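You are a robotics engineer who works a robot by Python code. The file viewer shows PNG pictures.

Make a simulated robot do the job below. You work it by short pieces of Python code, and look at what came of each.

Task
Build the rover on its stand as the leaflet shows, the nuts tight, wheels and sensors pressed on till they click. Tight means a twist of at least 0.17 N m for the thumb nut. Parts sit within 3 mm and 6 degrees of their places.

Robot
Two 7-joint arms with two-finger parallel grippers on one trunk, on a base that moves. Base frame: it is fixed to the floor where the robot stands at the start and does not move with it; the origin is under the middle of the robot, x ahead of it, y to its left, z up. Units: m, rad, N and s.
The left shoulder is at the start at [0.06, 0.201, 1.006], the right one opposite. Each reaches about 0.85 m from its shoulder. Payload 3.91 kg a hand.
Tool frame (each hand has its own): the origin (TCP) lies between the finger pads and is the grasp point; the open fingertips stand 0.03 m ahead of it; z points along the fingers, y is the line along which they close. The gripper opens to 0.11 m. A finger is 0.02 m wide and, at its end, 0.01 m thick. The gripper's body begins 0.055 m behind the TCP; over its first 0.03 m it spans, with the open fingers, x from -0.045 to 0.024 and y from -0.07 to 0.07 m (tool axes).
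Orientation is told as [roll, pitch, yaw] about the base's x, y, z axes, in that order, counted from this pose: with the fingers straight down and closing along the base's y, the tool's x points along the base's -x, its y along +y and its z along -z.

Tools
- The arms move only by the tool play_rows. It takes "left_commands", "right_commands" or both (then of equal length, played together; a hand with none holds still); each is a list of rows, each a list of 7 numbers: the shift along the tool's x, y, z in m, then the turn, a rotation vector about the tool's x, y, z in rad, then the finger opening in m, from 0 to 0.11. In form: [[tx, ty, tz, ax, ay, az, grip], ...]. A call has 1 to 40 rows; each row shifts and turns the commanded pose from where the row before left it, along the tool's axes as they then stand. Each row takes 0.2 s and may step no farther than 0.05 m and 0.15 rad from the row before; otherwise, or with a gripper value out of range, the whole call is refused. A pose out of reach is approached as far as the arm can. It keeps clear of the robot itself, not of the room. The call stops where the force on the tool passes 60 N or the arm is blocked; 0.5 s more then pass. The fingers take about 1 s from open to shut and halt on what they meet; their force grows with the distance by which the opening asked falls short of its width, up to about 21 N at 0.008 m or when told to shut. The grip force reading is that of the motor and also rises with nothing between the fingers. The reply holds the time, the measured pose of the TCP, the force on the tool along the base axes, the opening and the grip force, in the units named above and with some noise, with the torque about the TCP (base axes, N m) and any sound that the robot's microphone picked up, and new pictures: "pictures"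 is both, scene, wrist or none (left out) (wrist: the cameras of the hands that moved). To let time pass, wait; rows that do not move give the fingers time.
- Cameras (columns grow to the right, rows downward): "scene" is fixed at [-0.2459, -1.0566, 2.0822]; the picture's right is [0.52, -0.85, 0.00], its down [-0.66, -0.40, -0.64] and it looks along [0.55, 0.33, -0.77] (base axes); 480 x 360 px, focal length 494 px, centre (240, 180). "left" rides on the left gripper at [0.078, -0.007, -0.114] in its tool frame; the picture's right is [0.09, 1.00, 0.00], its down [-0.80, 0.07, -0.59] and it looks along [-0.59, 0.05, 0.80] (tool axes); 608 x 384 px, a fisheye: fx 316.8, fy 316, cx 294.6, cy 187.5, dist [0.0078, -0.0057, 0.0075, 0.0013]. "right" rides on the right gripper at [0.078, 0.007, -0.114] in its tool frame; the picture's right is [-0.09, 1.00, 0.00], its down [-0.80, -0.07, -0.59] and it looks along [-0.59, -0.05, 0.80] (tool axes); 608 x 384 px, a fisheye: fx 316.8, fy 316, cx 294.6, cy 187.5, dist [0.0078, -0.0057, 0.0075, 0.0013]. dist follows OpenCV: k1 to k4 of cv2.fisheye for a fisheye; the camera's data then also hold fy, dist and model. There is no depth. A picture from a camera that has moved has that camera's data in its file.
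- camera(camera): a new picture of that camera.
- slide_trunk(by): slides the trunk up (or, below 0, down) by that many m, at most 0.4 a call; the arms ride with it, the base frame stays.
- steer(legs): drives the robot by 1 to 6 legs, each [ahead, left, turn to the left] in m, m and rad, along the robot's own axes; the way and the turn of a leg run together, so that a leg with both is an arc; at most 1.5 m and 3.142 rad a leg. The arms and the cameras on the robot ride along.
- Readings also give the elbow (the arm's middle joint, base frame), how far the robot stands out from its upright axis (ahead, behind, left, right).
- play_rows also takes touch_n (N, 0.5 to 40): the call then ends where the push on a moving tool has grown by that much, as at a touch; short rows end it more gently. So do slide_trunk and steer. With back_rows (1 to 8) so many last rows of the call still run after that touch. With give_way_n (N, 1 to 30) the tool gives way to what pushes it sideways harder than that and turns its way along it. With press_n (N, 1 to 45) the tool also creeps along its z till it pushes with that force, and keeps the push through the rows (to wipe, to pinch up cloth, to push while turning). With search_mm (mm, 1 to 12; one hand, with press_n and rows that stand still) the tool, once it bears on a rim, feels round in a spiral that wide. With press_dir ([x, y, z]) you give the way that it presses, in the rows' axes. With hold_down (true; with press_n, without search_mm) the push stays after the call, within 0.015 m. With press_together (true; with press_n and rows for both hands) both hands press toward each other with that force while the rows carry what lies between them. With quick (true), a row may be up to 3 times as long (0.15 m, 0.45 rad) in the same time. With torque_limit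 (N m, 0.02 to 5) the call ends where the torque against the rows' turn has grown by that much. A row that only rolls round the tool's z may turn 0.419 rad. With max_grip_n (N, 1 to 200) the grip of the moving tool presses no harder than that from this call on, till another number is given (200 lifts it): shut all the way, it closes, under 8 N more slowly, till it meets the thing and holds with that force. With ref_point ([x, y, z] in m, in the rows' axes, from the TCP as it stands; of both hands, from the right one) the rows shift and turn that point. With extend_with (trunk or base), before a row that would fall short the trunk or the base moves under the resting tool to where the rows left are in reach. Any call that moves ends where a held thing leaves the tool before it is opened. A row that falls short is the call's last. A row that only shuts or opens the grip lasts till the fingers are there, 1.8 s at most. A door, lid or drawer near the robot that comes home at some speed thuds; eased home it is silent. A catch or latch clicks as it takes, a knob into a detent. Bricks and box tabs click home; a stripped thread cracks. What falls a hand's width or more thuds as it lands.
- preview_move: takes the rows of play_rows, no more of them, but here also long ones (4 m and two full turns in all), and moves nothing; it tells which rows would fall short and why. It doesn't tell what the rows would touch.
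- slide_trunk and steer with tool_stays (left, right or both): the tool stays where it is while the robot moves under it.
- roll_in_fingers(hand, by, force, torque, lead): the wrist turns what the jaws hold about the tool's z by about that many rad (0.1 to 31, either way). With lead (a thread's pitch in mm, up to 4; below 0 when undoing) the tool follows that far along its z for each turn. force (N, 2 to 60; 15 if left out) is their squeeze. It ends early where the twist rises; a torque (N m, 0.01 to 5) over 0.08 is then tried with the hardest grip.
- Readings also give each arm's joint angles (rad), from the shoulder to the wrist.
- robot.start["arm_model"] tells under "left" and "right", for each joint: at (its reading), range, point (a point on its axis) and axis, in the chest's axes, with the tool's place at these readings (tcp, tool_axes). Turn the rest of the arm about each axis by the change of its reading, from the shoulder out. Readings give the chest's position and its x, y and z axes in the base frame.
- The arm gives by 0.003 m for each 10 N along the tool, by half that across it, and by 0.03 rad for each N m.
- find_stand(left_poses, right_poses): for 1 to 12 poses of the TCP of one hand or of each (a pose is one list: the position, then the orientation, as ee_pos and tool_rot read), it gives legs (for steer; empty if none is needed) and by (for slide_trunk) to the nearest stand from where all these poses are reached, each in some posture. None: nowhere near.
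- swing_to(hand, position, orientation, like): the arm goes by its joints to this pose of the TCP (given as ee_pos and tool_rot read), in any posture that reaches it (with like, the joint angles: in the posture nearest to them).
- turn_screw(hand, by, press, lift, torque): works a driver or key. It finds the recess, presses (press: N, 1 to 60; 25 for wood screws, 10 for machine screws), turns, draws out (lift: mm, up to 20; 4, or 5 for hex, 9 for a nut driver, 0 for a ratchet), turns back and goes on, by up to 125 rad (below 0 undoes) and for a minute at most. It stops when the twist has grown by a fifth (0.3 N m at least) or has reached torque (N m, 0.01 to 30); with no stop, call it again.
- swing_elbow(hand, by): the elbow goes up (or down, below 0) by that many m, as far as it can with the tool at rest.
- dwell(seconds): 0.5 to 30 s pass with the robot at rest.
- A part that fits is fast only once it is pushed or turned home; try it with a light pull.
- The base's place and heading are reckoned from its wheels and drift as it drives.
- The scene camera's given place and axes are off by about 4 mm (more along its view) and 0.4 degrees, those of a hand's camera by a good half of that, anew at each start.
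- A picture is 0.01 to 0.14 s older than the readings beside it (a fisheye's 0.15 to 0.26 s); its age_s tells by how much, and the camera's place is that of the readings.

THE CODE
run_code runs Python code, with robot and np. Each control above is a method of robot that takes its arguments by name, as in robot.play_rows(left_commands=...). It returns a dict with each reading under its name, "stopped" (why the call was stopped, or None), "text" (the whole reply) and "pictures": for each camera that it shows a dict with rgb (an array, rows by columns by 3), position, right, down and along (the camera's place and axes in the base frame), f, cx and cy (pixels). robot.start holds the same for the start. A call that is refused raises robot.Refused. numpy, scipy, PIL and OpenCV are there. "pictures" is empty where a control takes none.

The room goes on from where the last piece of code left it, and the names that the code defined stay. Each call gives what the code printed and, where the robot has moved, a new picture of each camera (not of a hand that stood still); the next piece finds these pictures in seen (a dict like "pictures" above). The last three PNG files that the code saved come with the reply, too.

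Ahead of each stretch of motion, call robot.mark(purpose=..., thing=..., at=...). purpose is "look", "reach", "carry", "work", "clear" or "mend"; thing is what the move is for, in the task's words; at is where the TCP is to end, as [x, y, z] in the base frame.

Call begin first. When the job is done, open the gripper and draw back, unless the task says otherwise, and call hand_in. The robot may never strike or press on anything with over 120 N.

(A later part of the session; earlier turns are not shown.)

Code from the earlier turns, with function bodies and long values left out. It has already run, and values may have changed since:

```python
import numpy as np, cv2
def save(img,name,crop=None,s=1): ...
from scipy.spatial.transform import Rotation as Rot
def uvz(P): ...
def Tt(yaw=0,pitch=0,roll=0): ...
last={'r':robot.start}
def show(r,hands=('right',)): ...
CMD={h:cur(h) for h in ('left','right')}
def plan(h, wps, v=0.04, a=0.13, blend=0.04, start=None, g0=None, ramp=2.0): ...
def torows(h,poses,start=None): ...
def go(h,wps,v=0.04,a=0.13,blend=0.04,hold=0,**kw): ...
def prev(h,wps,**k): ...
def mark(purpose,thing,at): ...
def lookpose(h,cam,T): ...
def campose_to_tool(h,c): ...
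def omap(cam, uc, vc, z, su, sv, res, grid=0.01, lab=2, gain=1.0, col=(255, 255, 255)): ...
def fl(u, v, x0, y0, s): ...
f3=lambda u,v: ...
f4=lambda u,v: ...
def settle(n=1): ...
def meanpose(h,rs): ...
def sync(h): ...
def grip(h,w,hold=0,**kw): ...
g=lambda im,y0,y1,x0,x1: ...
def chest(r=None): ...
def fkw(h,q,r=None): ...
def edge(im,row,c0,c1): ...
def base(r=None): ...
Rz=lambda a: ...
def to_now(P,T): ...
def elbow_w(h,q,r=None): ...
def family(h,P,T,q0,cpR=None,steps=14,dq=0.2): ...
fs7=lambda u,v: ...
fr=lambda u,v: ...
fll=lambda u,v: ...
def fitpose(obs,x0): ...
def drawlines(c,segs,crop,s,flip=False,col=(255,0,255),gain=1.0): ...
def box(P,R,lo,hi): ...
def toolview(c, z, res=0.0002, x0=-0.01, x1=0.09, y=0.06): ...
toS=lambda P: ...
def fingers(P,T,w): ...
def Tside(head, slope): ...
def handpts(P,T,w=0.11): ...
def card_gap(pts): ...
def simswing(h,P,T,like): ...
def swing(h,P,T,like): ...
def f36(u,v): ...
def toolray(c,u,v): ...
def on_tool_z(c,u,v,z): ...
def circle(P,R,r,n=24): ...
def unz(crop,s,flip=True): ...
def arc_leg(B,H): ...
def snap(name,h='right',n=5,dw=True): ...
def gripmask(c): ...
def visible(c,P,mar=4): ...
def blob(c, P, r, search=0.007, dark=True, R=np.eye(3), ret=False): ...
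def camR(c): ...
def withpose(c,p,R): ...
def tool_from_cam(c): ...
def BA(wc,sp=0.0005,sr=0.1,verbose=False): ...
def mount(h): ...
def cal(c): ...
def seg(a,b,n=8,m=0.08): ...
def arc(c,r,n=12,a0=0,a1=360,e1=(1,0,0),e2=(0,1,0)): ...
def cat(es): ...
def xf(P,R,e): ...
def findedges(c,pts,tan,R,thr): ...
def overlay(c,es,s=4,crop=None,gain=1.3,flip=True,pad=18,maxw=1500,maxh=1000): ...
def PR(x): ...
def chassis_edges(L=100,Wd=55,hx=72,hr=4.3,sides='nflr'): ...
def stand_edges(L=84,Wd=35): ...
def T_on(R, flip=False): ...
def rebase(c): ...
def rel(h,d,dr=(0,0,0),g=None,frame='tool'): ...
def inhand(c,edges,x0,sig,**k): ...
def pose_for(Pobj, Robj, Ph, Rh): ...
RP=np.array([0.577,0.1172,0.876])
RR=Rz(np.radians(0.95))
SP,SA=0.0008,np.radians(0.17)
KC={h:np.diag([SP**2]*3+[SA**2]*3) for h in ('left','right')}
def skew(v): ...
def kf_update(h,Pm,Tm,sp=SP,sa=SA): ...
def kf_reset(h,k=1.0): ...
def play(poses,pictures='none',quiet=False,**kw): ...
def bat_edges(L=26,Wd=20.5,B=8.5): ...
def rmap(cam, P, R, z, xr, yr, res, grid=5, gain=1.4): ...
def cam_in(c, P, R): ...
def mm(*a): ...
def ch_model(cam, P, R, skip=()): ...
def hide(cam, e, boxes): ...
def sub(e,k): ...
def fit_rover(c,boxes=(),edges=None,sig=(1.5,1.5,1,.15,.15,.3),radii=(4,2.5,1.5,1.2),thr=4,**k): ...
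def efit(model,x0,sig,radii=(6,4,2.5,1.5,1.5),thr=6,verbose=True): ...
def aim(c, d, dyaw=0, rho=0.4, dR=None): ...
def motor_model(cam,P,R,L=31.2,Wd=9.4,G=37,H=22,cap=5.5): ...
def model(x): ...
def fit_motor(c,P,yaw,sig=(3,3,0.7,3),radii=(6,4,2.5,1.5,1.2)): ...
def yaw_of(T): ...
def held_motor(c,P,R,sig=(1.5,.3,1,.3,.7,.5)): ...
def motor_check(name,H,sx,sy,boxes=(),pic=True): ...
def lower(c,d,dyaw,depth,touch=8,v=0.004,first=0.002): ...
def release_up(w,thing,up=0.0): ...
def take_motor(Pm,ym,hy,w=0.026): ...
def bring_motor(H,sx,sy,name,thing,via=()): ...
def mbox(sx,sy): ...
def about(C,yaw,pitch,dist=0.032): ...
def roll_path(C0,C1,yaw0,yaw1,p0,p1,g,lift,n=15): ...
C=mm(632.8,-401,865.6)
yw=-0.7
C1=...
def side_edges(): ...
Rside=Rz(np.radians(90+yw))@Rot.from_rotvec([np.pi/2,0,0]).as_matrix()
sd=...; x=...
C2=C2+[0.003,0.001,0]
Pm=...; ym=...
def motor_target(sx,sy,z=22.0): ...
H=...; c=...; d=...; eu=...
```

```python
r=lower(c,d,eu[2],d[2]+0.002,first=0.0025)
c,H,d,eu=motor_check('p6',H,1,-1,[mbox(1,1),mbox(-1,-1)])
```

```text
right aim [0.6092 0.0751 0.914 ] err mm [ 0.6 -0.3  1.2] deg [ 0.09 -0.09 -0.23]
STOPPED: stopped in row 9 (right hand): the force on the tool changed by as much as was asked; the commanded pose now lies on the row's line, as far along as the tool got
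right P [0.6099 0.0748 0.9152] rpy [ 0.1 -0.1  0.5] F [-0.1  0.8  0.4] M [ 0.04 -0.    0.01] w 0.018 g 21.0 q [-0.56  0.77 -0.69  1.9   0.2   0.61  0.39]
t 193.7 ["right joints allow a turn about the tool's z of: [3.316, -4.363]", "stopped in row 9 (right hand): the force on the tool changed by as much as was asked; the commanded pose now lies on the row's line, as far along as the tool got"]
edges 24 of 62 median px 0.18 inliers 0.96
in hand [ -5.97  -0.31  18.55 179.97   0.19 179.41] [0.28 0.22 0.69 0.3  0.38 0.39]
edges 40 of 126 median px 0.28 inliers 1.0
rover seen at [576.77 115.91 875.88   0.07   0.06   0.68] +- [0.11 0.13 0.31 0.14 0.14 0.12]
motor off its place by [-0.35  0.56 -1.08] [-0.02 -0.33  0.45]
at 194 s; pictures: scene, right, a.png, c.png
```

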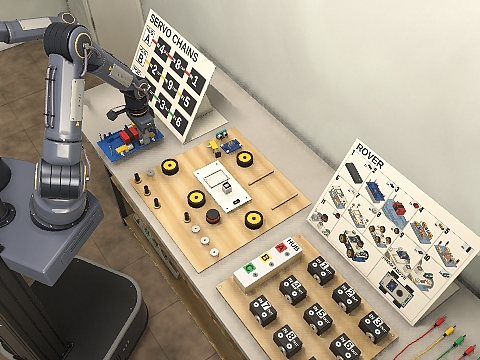

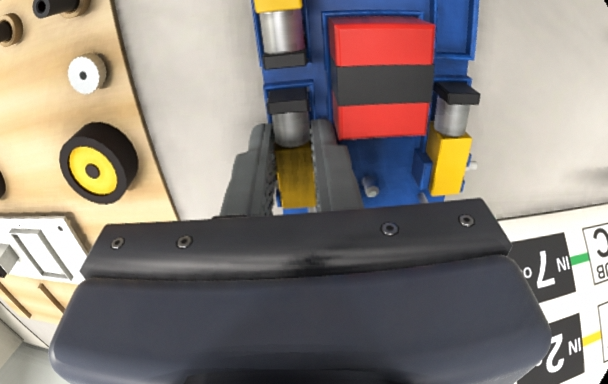

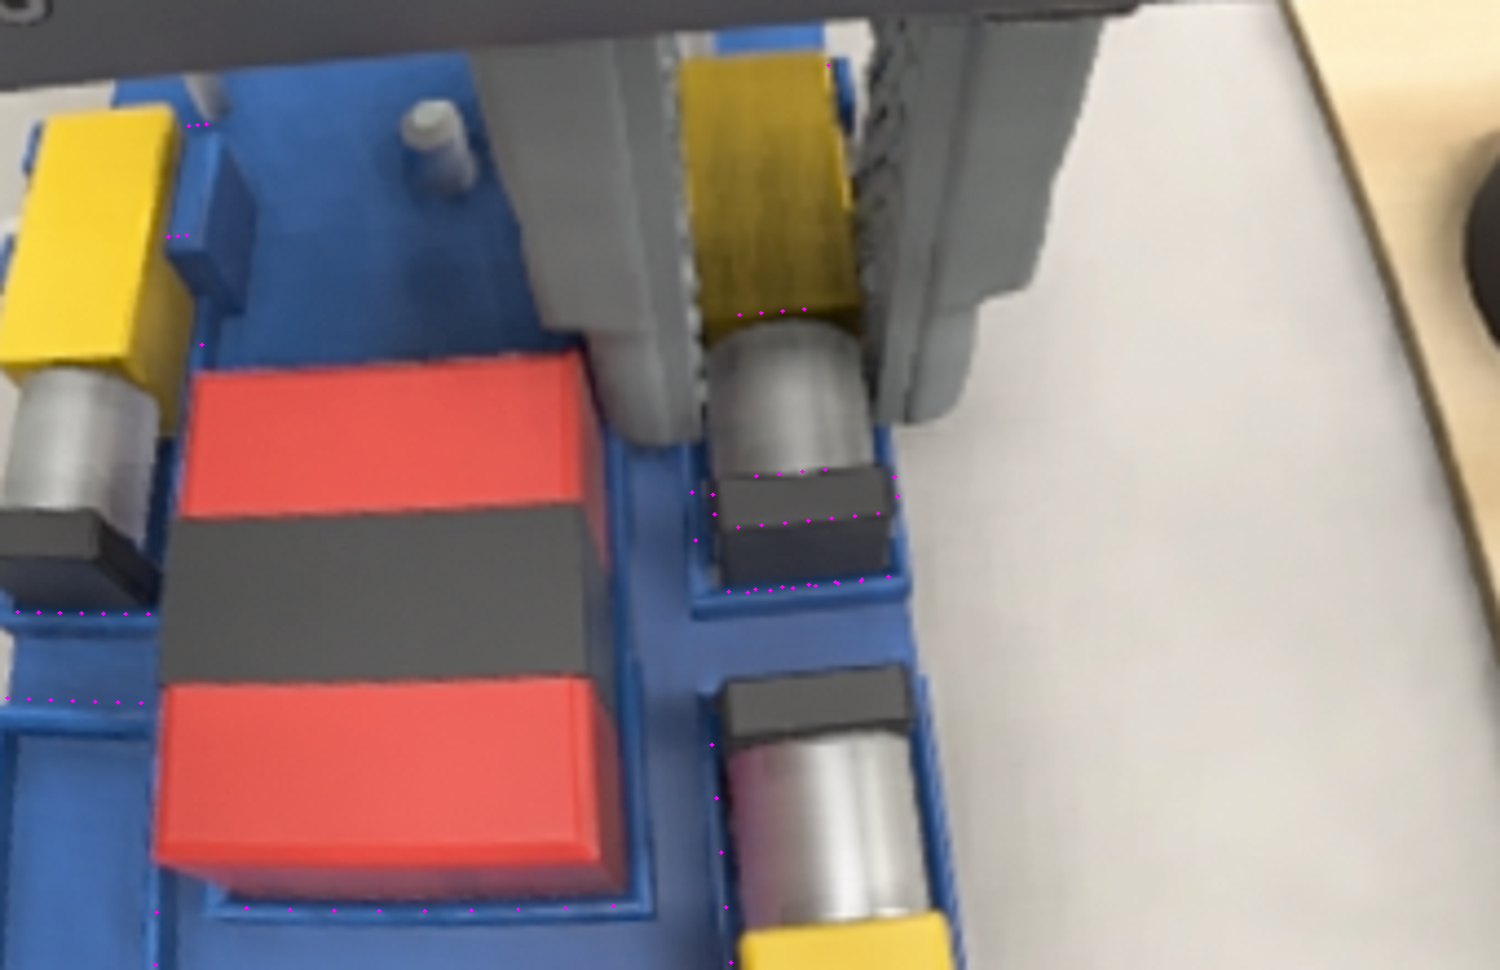

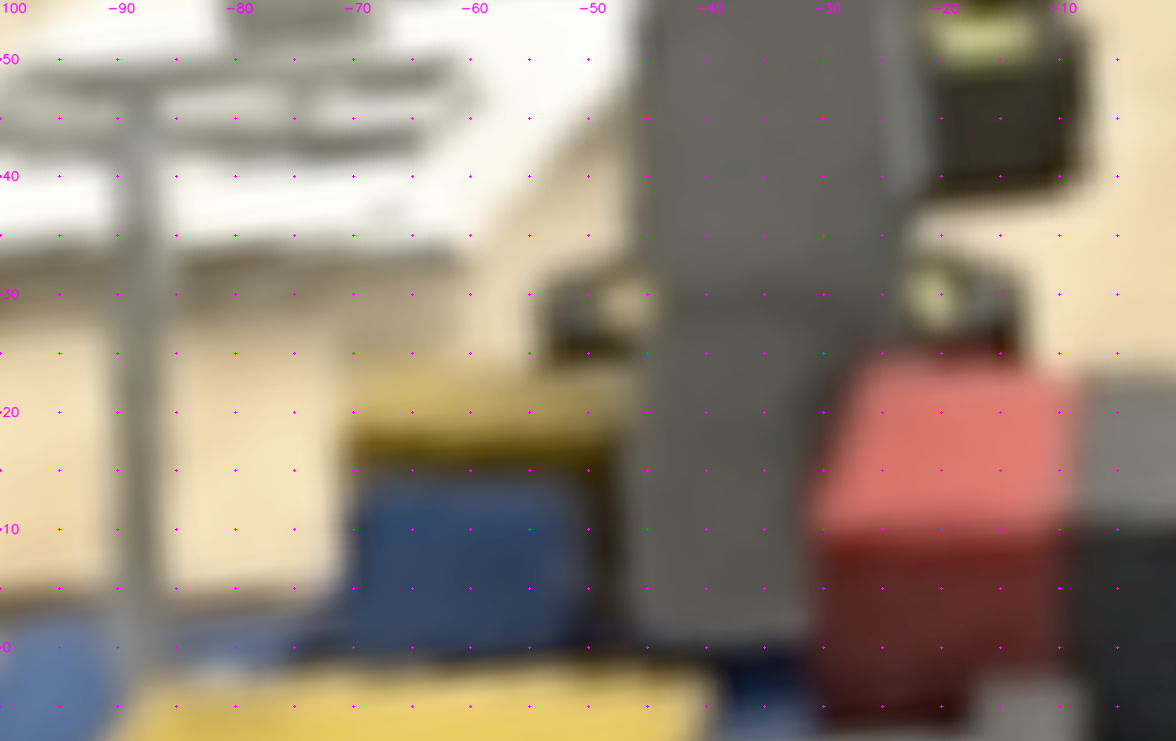

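```python
c=cal('mo1'); Pm,ym,e=fit_motor(c,mm(790,-84,875.3),80,sig=(4,4,.5,5),radii=(10,6,4,2.5,1.5))
save(overlay(c,[e],7),'a.png')
C=np.r_[Pm[:2],0.8650]; yw=ym-90; Cs=mm(703,-84,864.0)
Pa,Ta=about(C,yw,-42,0.062); P,T=CMD['right']
wp=[(P+[0,0,0.07],T,0.024),(Pa+[-0.01,0,0.055],Ta,0.074),(Pa,Ta)]
ps=plan('right',wp,v=0.05,a=0.15)+roll_path(C,Cs,yw,-3,-42,48,0.0,0.012,9)+roll_path(Cs,Cs,-3,-3,48,-42,0.07,0.005,8)+roll_path(Cs,Cs,-3,-3,-42,48,0.07,0.005,8)
print(len(ps),robot.preview_move(right_commands=torows('right',ps)[:40])['text'])
print(min(card_gap(handpts(p,t,0.074)) for p,t,g in ps))
```

```text
edges 67 of 70 median px 0.24 inliers 0.96
motor [789.4  -85.05 875.55  76.45] [0.26 0.17 0.35 0.34]
35 every row is in reach
0.02736615389043185
at 194 s; pictures: scene, a.png
```

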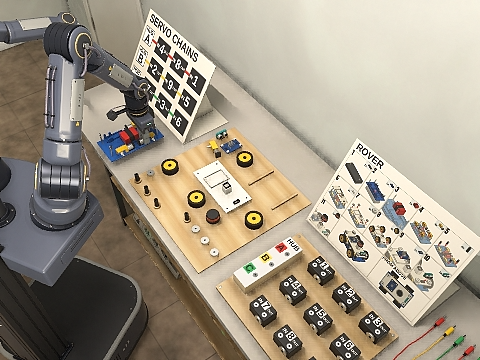

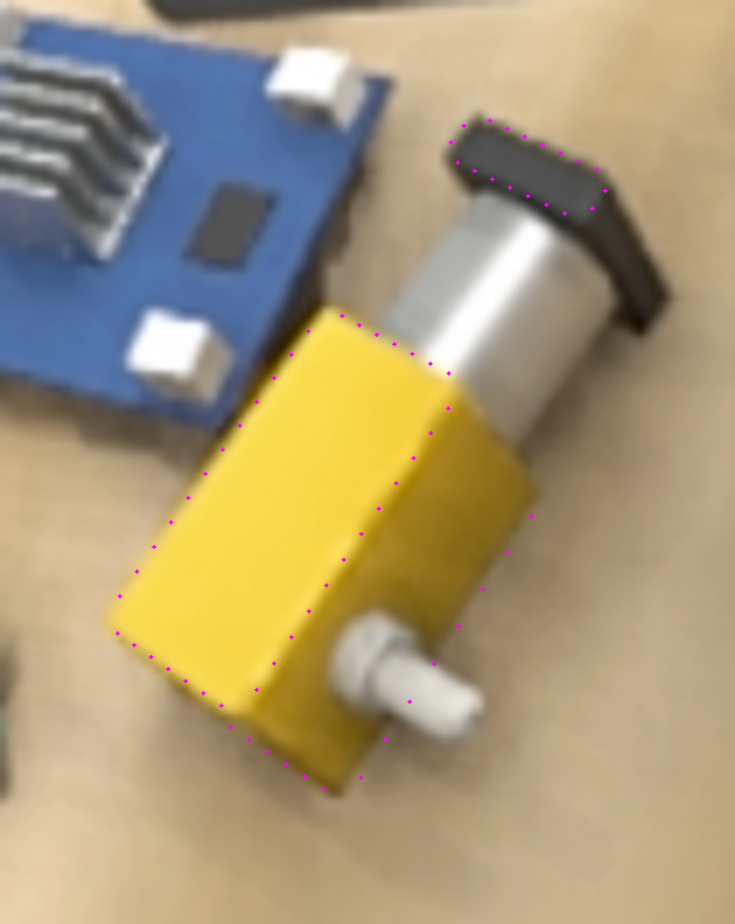

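```python
P,T=release_up(0.022,'the third motor')
mark('reach','the fourth motor',about(C,yw,-42)[0])
wp=[(P+[0,0,0.07],T,0.024),(Pa+[-0.02,0,0.05],Ta,0.074),(Pa,Ta)]
r=go('right',wp,v=0.04,blend=0.03); print(uvz(r['right_elbow']))
snap('mo6'); c=cal('mo6')
Pm2,ym2,e=fit_motor(c,Pm,ym,sig=(2,2,1.2,1))
save(overlay(c,[e],4,crop=(110,0,490,230)),'a.png')
```

```text
right aim [ 0.7491 -0.0753  0.9111] err mm [ 1.9 -1.3  1.7] deg [ 0.08 -0.02 -0.01]
right P [ 0.751  -0.0766  0.9128] rpy [  0.1 -42.  -13.6] F [-0.6  0.4  0. ] M [ 0.03 -0.01 -0.02] w 0.0736 g 0.0 q [-0.45  0.95 -1.01  2.05  0.04 -0.26  0.64]
t 197.6 ["right joints allow a turn about the tool's z of: [3.84, -5.411]"]
[0.4764 0.0358 1.3346]
edges 59 of 64 median px 0.24 inliers 0.76
motor [791.41 -85.   876.89  75.59] [0.54 0.19 0.23 0.55]
at 198 s; pictures: scene, right, a.png
```

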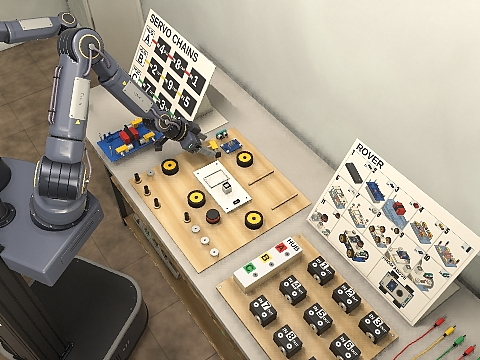

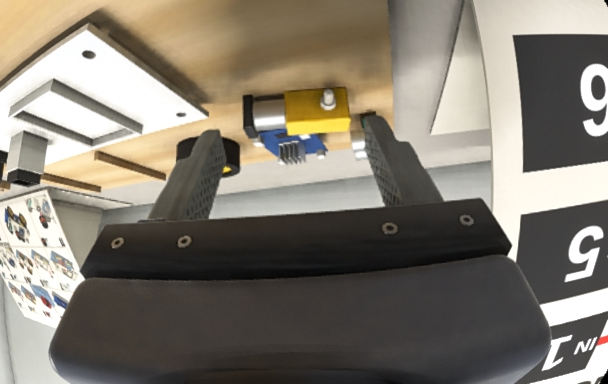

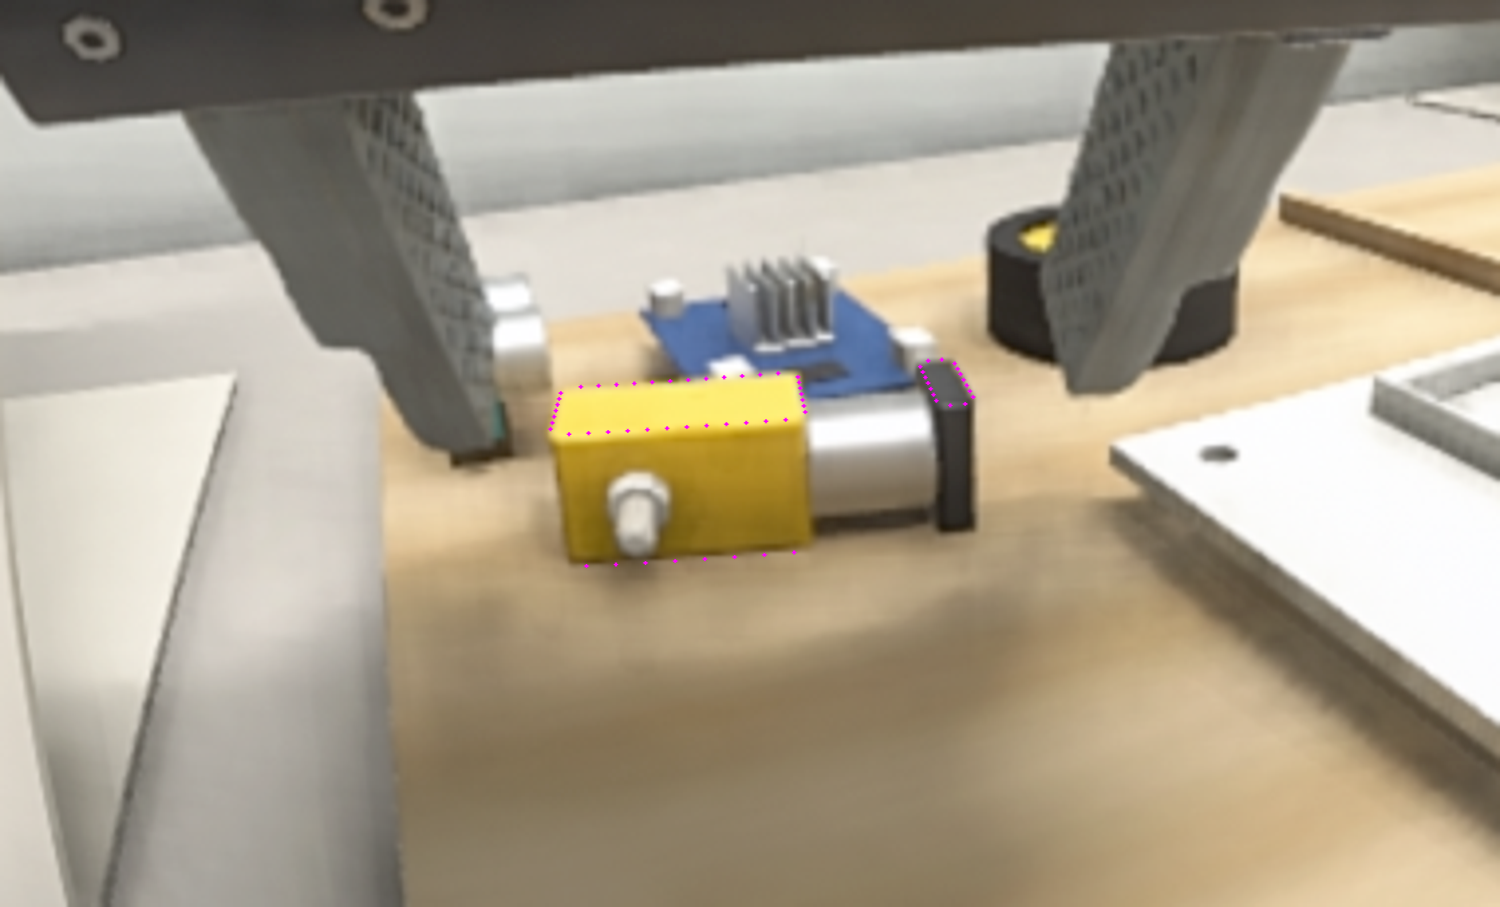

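```python
C=mm(791.0,-85.0,865.6); yw=-14.0; y1=-3.0
r=go('right',[(*about(C,yw,-42),0.072)],v=0.012)
r=grip('right',0.0)
if 0.059<r['right_width']<0.064:
    Cs=mm(703,-81,864.6)
    mark('work','the fourth motor',about(Cs,y1,48)[0])
    r=play({'right':roll_path(C,Cs,yw,y1,-42,48,0.0,0.012,16)}); print(uvz(r['right_elbow']))
    snap('f3',n=3); save(drawlines(cal('f3'),[],(110,0,490,230),3.5,True,gain=1.2),'a.png'); show(last['r'])
```

```text
right aim [ 0.7702 -0.0798  0.8894] err mm [ 1.2 -0.4  0.5] deg [-0.05  0.13 -0.35]
right P [ 0.7715 -0.0802  0.8899] rpy [ -0.1 -41.9 -14.3] F [-0.1 -0.4 -0.5] M [0.02 0.01 0.  ] w 0.0716 g 0.1 q [-0.36  1.01 -0.96  1.96  0.04 -0.26  0.65]
t 199.7 ["right joints allow a turn about the tool's z of: [5.236, -5.411]"]
right aim [ 0.7703 -0.0799  0.8896] err mm [ 1.2 -0.7  0.2] deg [-0.05  0.31 -0.08]
right P [ 0.7715 -0.0806  0.8898] rpy [ -0.2 -41.7 -14. ] F [-0.5 -0.1  0.1] M [-0.02  0.01 -0.02] w 0.0609 g 20.5 q [-0.36  1.   -0.96  1.96  0.04 -0.26  0.64]
t 201.0 ["right joints allow a turn about the tool's z of: [5.236, -5.411]"]
right aim [ 0.7267 -0.0822  0.886 ] err mm [ 1.6 -1.5 -0.2] deg [-0.03  0.07 -0.4 ]
right P [ 0.7283 -0.0837  0.8858] rpy [-0.1 48.1 -3.4] F [-1.   0.7 -0.3] M [-0.03 -0.01 -0.01] w 0.0609 g 20.8 q [ 0.38  1.17 -0.31  0.83  0.07  1.83  0.11]
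t 205.3 ["right joints allow a turn about the tool's z of: [3.142, -3.491]"]
[ 0.6155 -0.1118  1.1938]
right P [ 0.7285 -0.0836  0.8859] rpy [-0.1 48.1 -3.4] F [ 0.4  0.3 -0.3] M [-0.03 -0.03 -0.01] w 0.0609 g 21.1 q [ 0.38  1.17 -0.31  0.82  0.07  1.83  0.11]
t 205.8 []
at 206 s; pictures: scene, right, a.png
```

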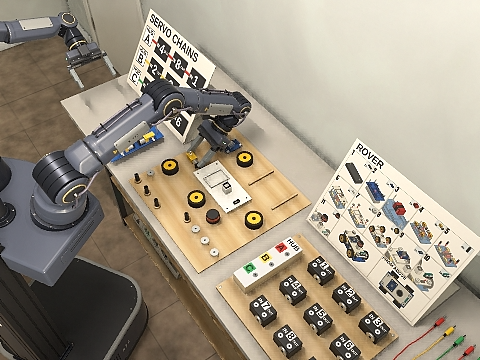

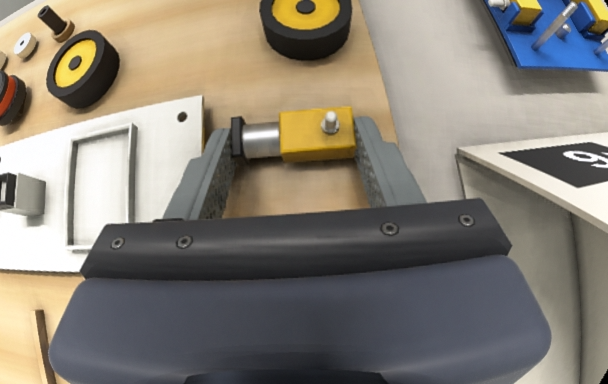

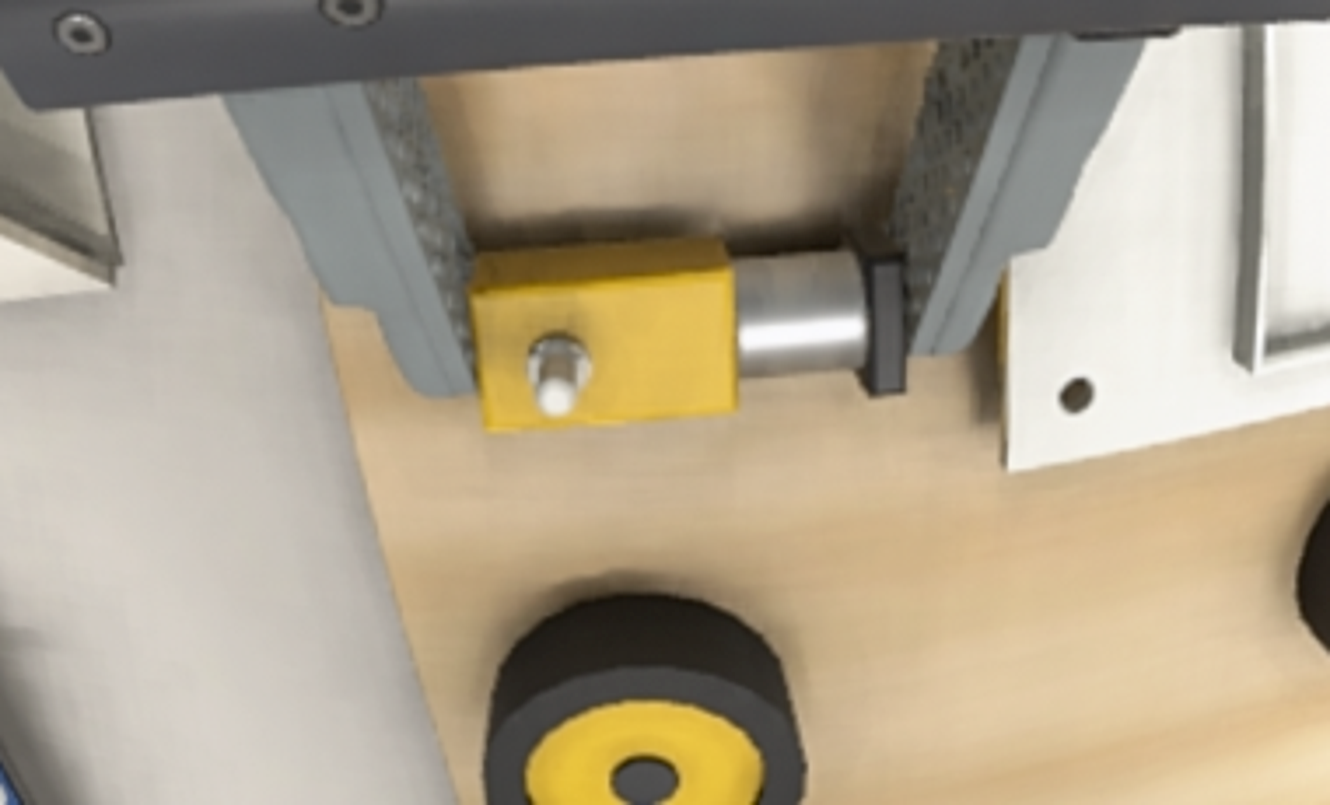

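```python
_kfu=kf_update
def kf_update(h,Pm,Tm,sp=SP,sa=SA):
    KC[h]=KC[h]+np.diag([0.0004**2]*3+[np.radians(0.04)**2]*3); return _kfu(h,Pm,Tm,sp,sa)
grip('right',0.070,quiet=True)
C2=Cs+[0.002,0,-0.0002]
r=play({'right':roll_path(Cs,C2,y1,y1,48,-42,0.070,0.006)})
snap('f4',n=3); c=cal('f4')
Rside=Rz(np.radians(90+y1))@Rot.from_rotvec([np.pi/2,0,0]).as_matrix()
x,sd=efit(lambda x:[(c,xf(x[:3]*1e-3+Rz(np.radians(x[3]))@Rside@mm(0,0,11),Rz(np.radians(x[3]))@Rside,side_edges()))],np.r_[C2*1e3+[2,-1,0],0],[2,2,1.5,1.5]); print(x,sd,c['T'].T@(x[:3]*1e-3-c['P'])*1e3)
save(drawlines(c,[],(110,0,490,230),3.5,True,gain=1.2),'a.png')
```

```text
right aim [ 0.6836 -0.0799  0.8882] err mm [-0.7  0.3  0.4] deg [ 0.05  0.06 -0.  ]
right P [ 0.6829 -0.0796  0.8886] rpy [  0.1 -41.9  -3. ] F [-0.3  0.4 -0.4] M [-0.   -0.02 -0.02] w 0.0701 g 0.1 q [-0.37  0.9  -0.89  2.29 -0.02 -0.6   0.49]
t 210.1 ["right joints allow a turn about the tool's z of: [5.236, -5.061]"]
edges 33 of 48 median px 0.31 inliers 0.88
[706.6669 -81.6714 864.714   -0.3634] [0.6145 0.1708 0.2191 1.0542] [-2.3707 -1.0495 34.2966]
at 211 s; pictures: scene, right, a.png
```

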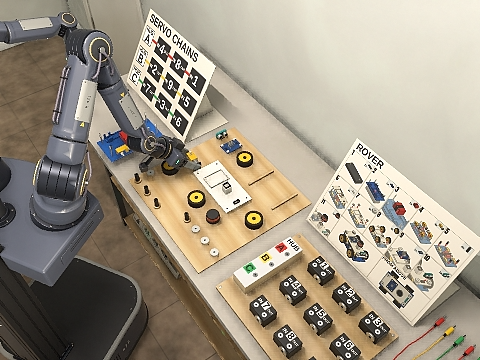

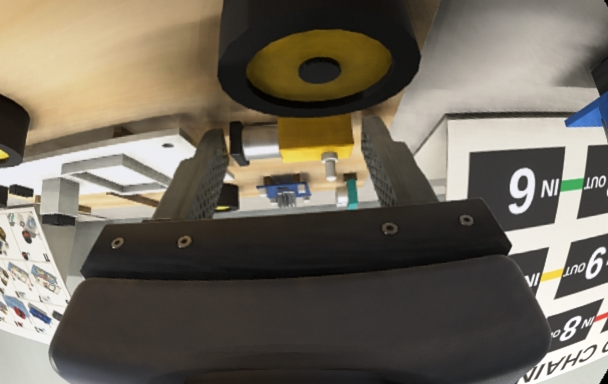

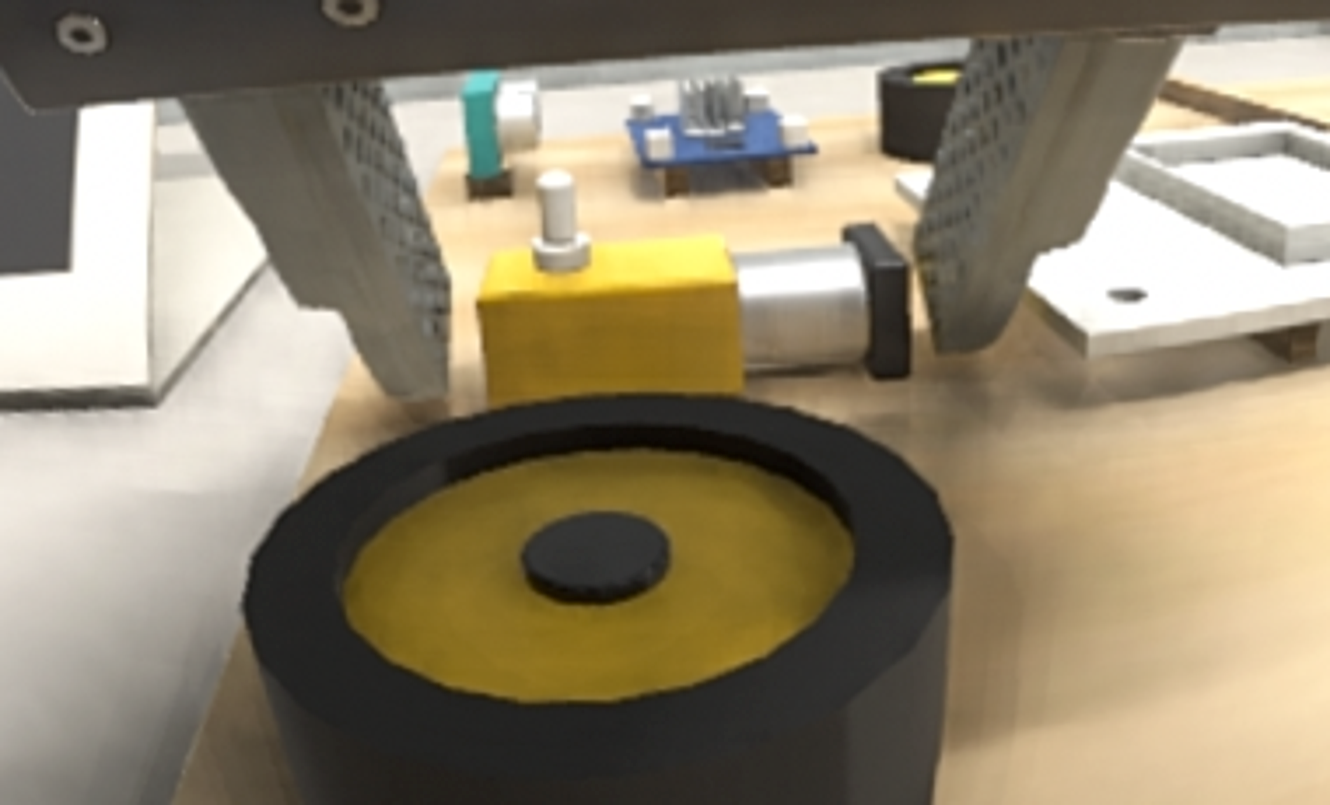

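```python
C2=C2+[0.002,-0.0007,0]
play({'right':[(*about(C2,y1,-42),0.067),(*about(C2,y1,-42),0.0)]})
if 0.059<last['r']['right_width']<0.064:
    C3=np.array([C2[0]-0.004,C2[1]+0.001,0.8672])
    r=play({'right':roll_path(C2,C3,y1,y1,-42,48,0.0,0.010)})
    grip('right',0.070,quiet=True)
    P,T=CMD['right']
    mark('reach','the fourth motor',C3+[0,-0.007,0.03])
    wp=[(P+[0.005,0,0.036],Tt(y1-5,32),0.06),(C3+[0,-0.007,0.064],Tt(-90+y1),0.036)]
    gap=min(card_gap(handpts(p,t,g)) for p,t,g in plan('right',wp)); print(gap)
    if gap>0.02:
        r=go('right',wp,v=0.03,a=0.145,blend=0.015); print(uvz(r['right_elbow']))
        snap('mo7'); c=cal('mo7')
        Pm,ym,e=fit_motor(c,np.r_[C3[:2],0.8753],90+y1)
        save(overlay(c,[e],4,crop=(110,0,490,230)),'a.png')
```

```text
right aim [ 0.6856 -0.0806  0.8882] err mm [-0.  -0.3 -0.7] deg [-0.08  0.12 -0.  ]
right P [ 0.6856 -0.0808  0.8875] rpy [ -0.1 -41.9  -2.9] F [-0.1 -0.3  0.5] M [ 0.   -0.01 -0.02] w 0.0608 g 21.1 q [-0.36  0.9  -0.89  2.28 -0.03 -0.59  0.49]
t 211.8 ["right joints allow a turn about the tool's z of: [5.236, -5.061]"]
right aim [ 0.7267 -0.0819  0.8886] err mm [0.1 0.1 0.7] deg [0.08 0.07 0.05]
right P [ 0.7268 -0.0818  0.8893] rpy [ 0.1 48.1 -2.9] F [0.3 0.1 0. ] M [ 0.03 -0.01 -0.03] w 0.0608 g 21.0 q [ 0.39  1.15 -0.27  0.83  0.04  1.83  0.13]
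t 215.2 ["right joints allow a turn about the tool's z of: [3.142, -3.491]"]
0.031047441111267577
right aim [ 0.703  -0.0877  0.9312] err mm [ 1.1 -0.  -0.7] deg [ 0.05 -0.06 -0.22]
right P [ 0.7041 -0.0877  0.9305] rpy [  0.1   0.1 -93.2] F [-0.6  0.7 -0.3] M [-0.   -0.02  0.03] w 0.0363 g 0.0 q [-0.17  0.66 -0.78  1.76  0.21  0.73  1.56]
t 219.4 ["right joints allow a turn about the tool's z of: [2.094, -5.411]"]
[ 0.4941 -0.0739  1.3711]
edges 61 of 62 median px 0.19 inliers 0.9
motor [706.27 -81.75 875.32  86.42] [0.09 0.15 0.38 0.26]
at 220 s; pictures: scene, right, a.png
```

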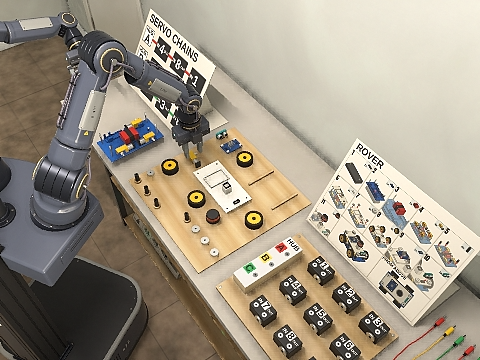

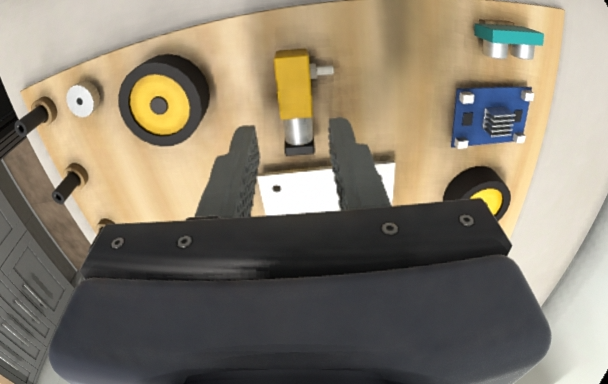

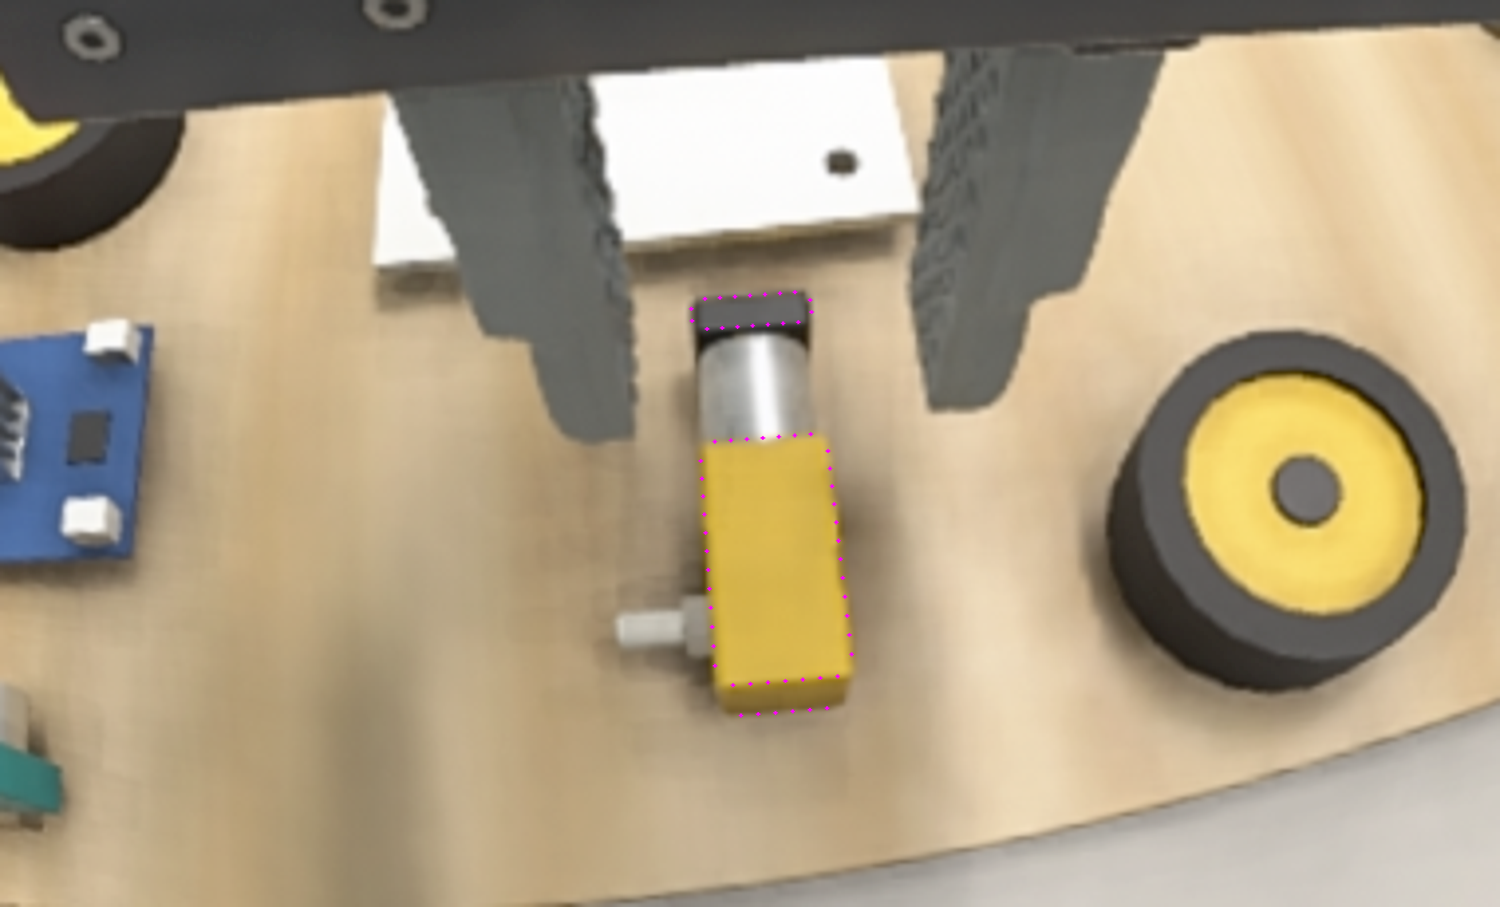

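```python
print(Pm,ym,CMD['right'][0])
mark('reach','the fourth motor',Pm+[0,0,0.0195])
H=take_motor(Pm,ym,ym-180)
if H is not None:
    bring_motor(H,-1,1,'p7','the fourth motor')
    c,H,d,eu=motor_check('p7',H,-1,1,[mbox(1,1),mbox(-1,-1),mbox(1,-1)])
```

```text
[ 0.7063 -0.0818  0.8753] 86.41889754589202 [ 0.7034 -0.0877  0.9309]
edges 56 of 62 median px 0.25 inliers 0.89
motor [706.   -81.62 875.56  86.45] [0.08 0.15 0.31 0.21]
motor in tool [ 6.1 -0.5 19.3] force [0.4, 0.2, -0.3]
right aim [ 0.706  -0.0883  0.8948] err mm [ 0.7  0.9 -0.1] deg [-0.16  0.06 -0.08]
right P [ 0.7067 -0.0874  0.8947] rpy [ -0.1  -0.2 -93.7] F [ 0.5 -0.5  0.2] M [-0.04  0.    0.  ] w 0.0181 g 21.0 q [-0.1   0.74 -0.74  1.75  0.25  0.65  1.54]
t 223.2 ["right joints allow a turn about the tool's z of: [2.094, -5.411]"]
right aim [0.5426 0.1584 0.9403] err mm [-0.7  1.7 -1. ] deg [-0.06 -0.   -0.14]
right P [0.5419 0.1601 0.9393] rpy [-0.1  0.   0.5] F [-0.4  0.8 -0.4] M [ 0.02 -0.   -0.01] w 0.0179 g 20.2 q [-0.61  0.73 -0.36  1.88 -0.15  0.68  0.97]
t 227.6 ["right joints allow a turn about the tool's z of: [2.967, -4.712]"]
edges 37 of 62 median px 0.14 inliers 0.97
in hand [  6.45  -0.21  19.09 180.01   0.11  -0.27] [0.16 0.15 0.36 0.3  0.33 0.36]
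edges 37 of 98 median px 0.23 inliers 0.97
rover seen at [576.43 117.77 878.47  -0.02   0.05   0.85] +- [0.11 0.22 0.32 0.15 0.15 0.14]
motor off its place by [-1.26 -0.59 20.41] [-0.09  0.04 -0.07]
at 228 s; pictures: scene, right, a.png, c.png
```

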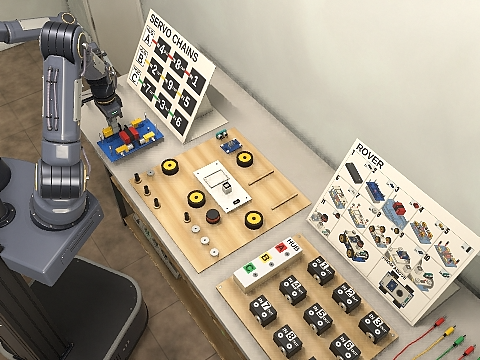

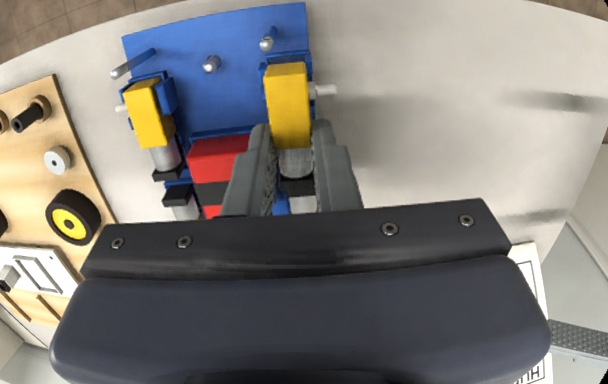

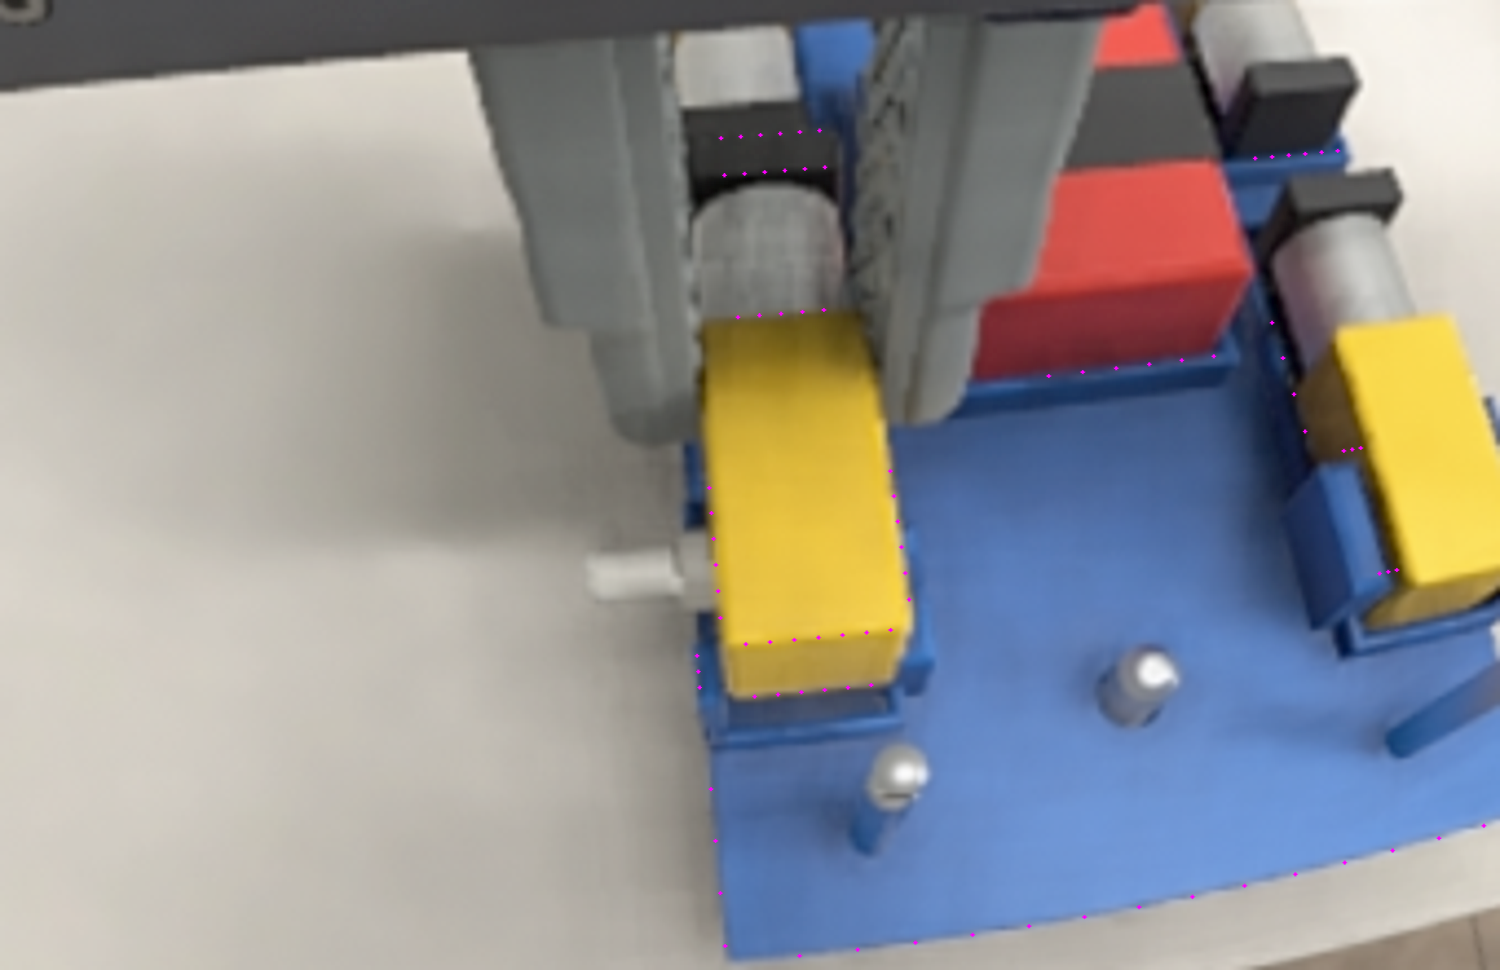

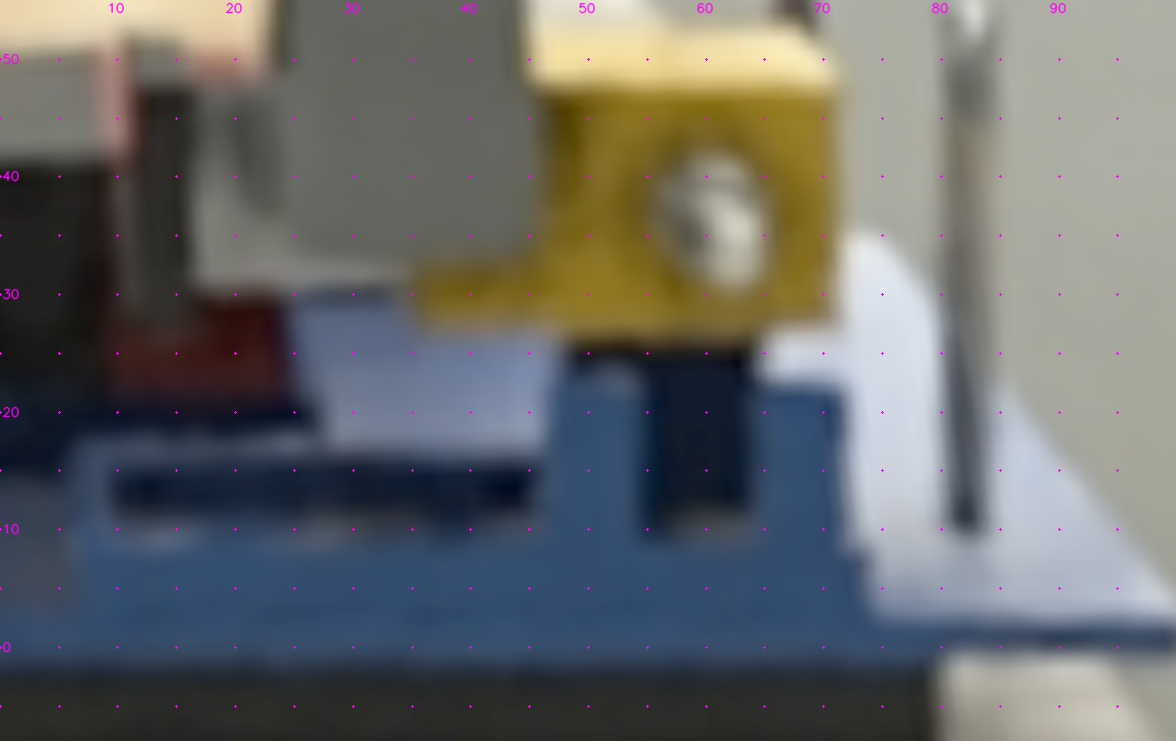

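```python
r=lower(c,np.array([-0.0012,-0.0002,0]),eu[2],0.0245)
c,H,d,eu=motor_check('p7b',H,-1,1,[mbox(1,1),mbox(-1,-1),mbox(1,-1)])
```

```text
right aim [0.5434 0.1596 0.9154] err mm [1.2 0.1 1.8] deg [0.07 0.07 0.02]
right P [0.5446 0.1597 0.9172] rpy [-0.   0.1  0.6] F [-1.9 -0.2  4.7] M [-0.03 -0.05  0.01] w 0.0179 g 21.2 q [-0.58  0.78 -0.36  1.88 -0.14  0.62  0.96]
t 230.1 ["right joints allow a turn about the tool's z of: [2.967, -4.712]"]
edges 37 of 62 median px 0.18 inliers 0.97
in hand [   6.87   -0.14   18.24 -179.99    0.99   -0.21] [0.16 0.15 0.38 0.3  0.34 0.37]
edges 36 of 98 median px 0.17 inliers 0.81
rover seen at [576.69 117.88 876.64  -0.04  -0.05   1.08] +- [0.09 0.21 0.34 0.14 0.14 0.14]
motor off its place by [ 0.24 -0.57  0.46] [ 0.02  0.96 -0.26]
at 231 s; pictures: scene, right, a.png, c.png
```

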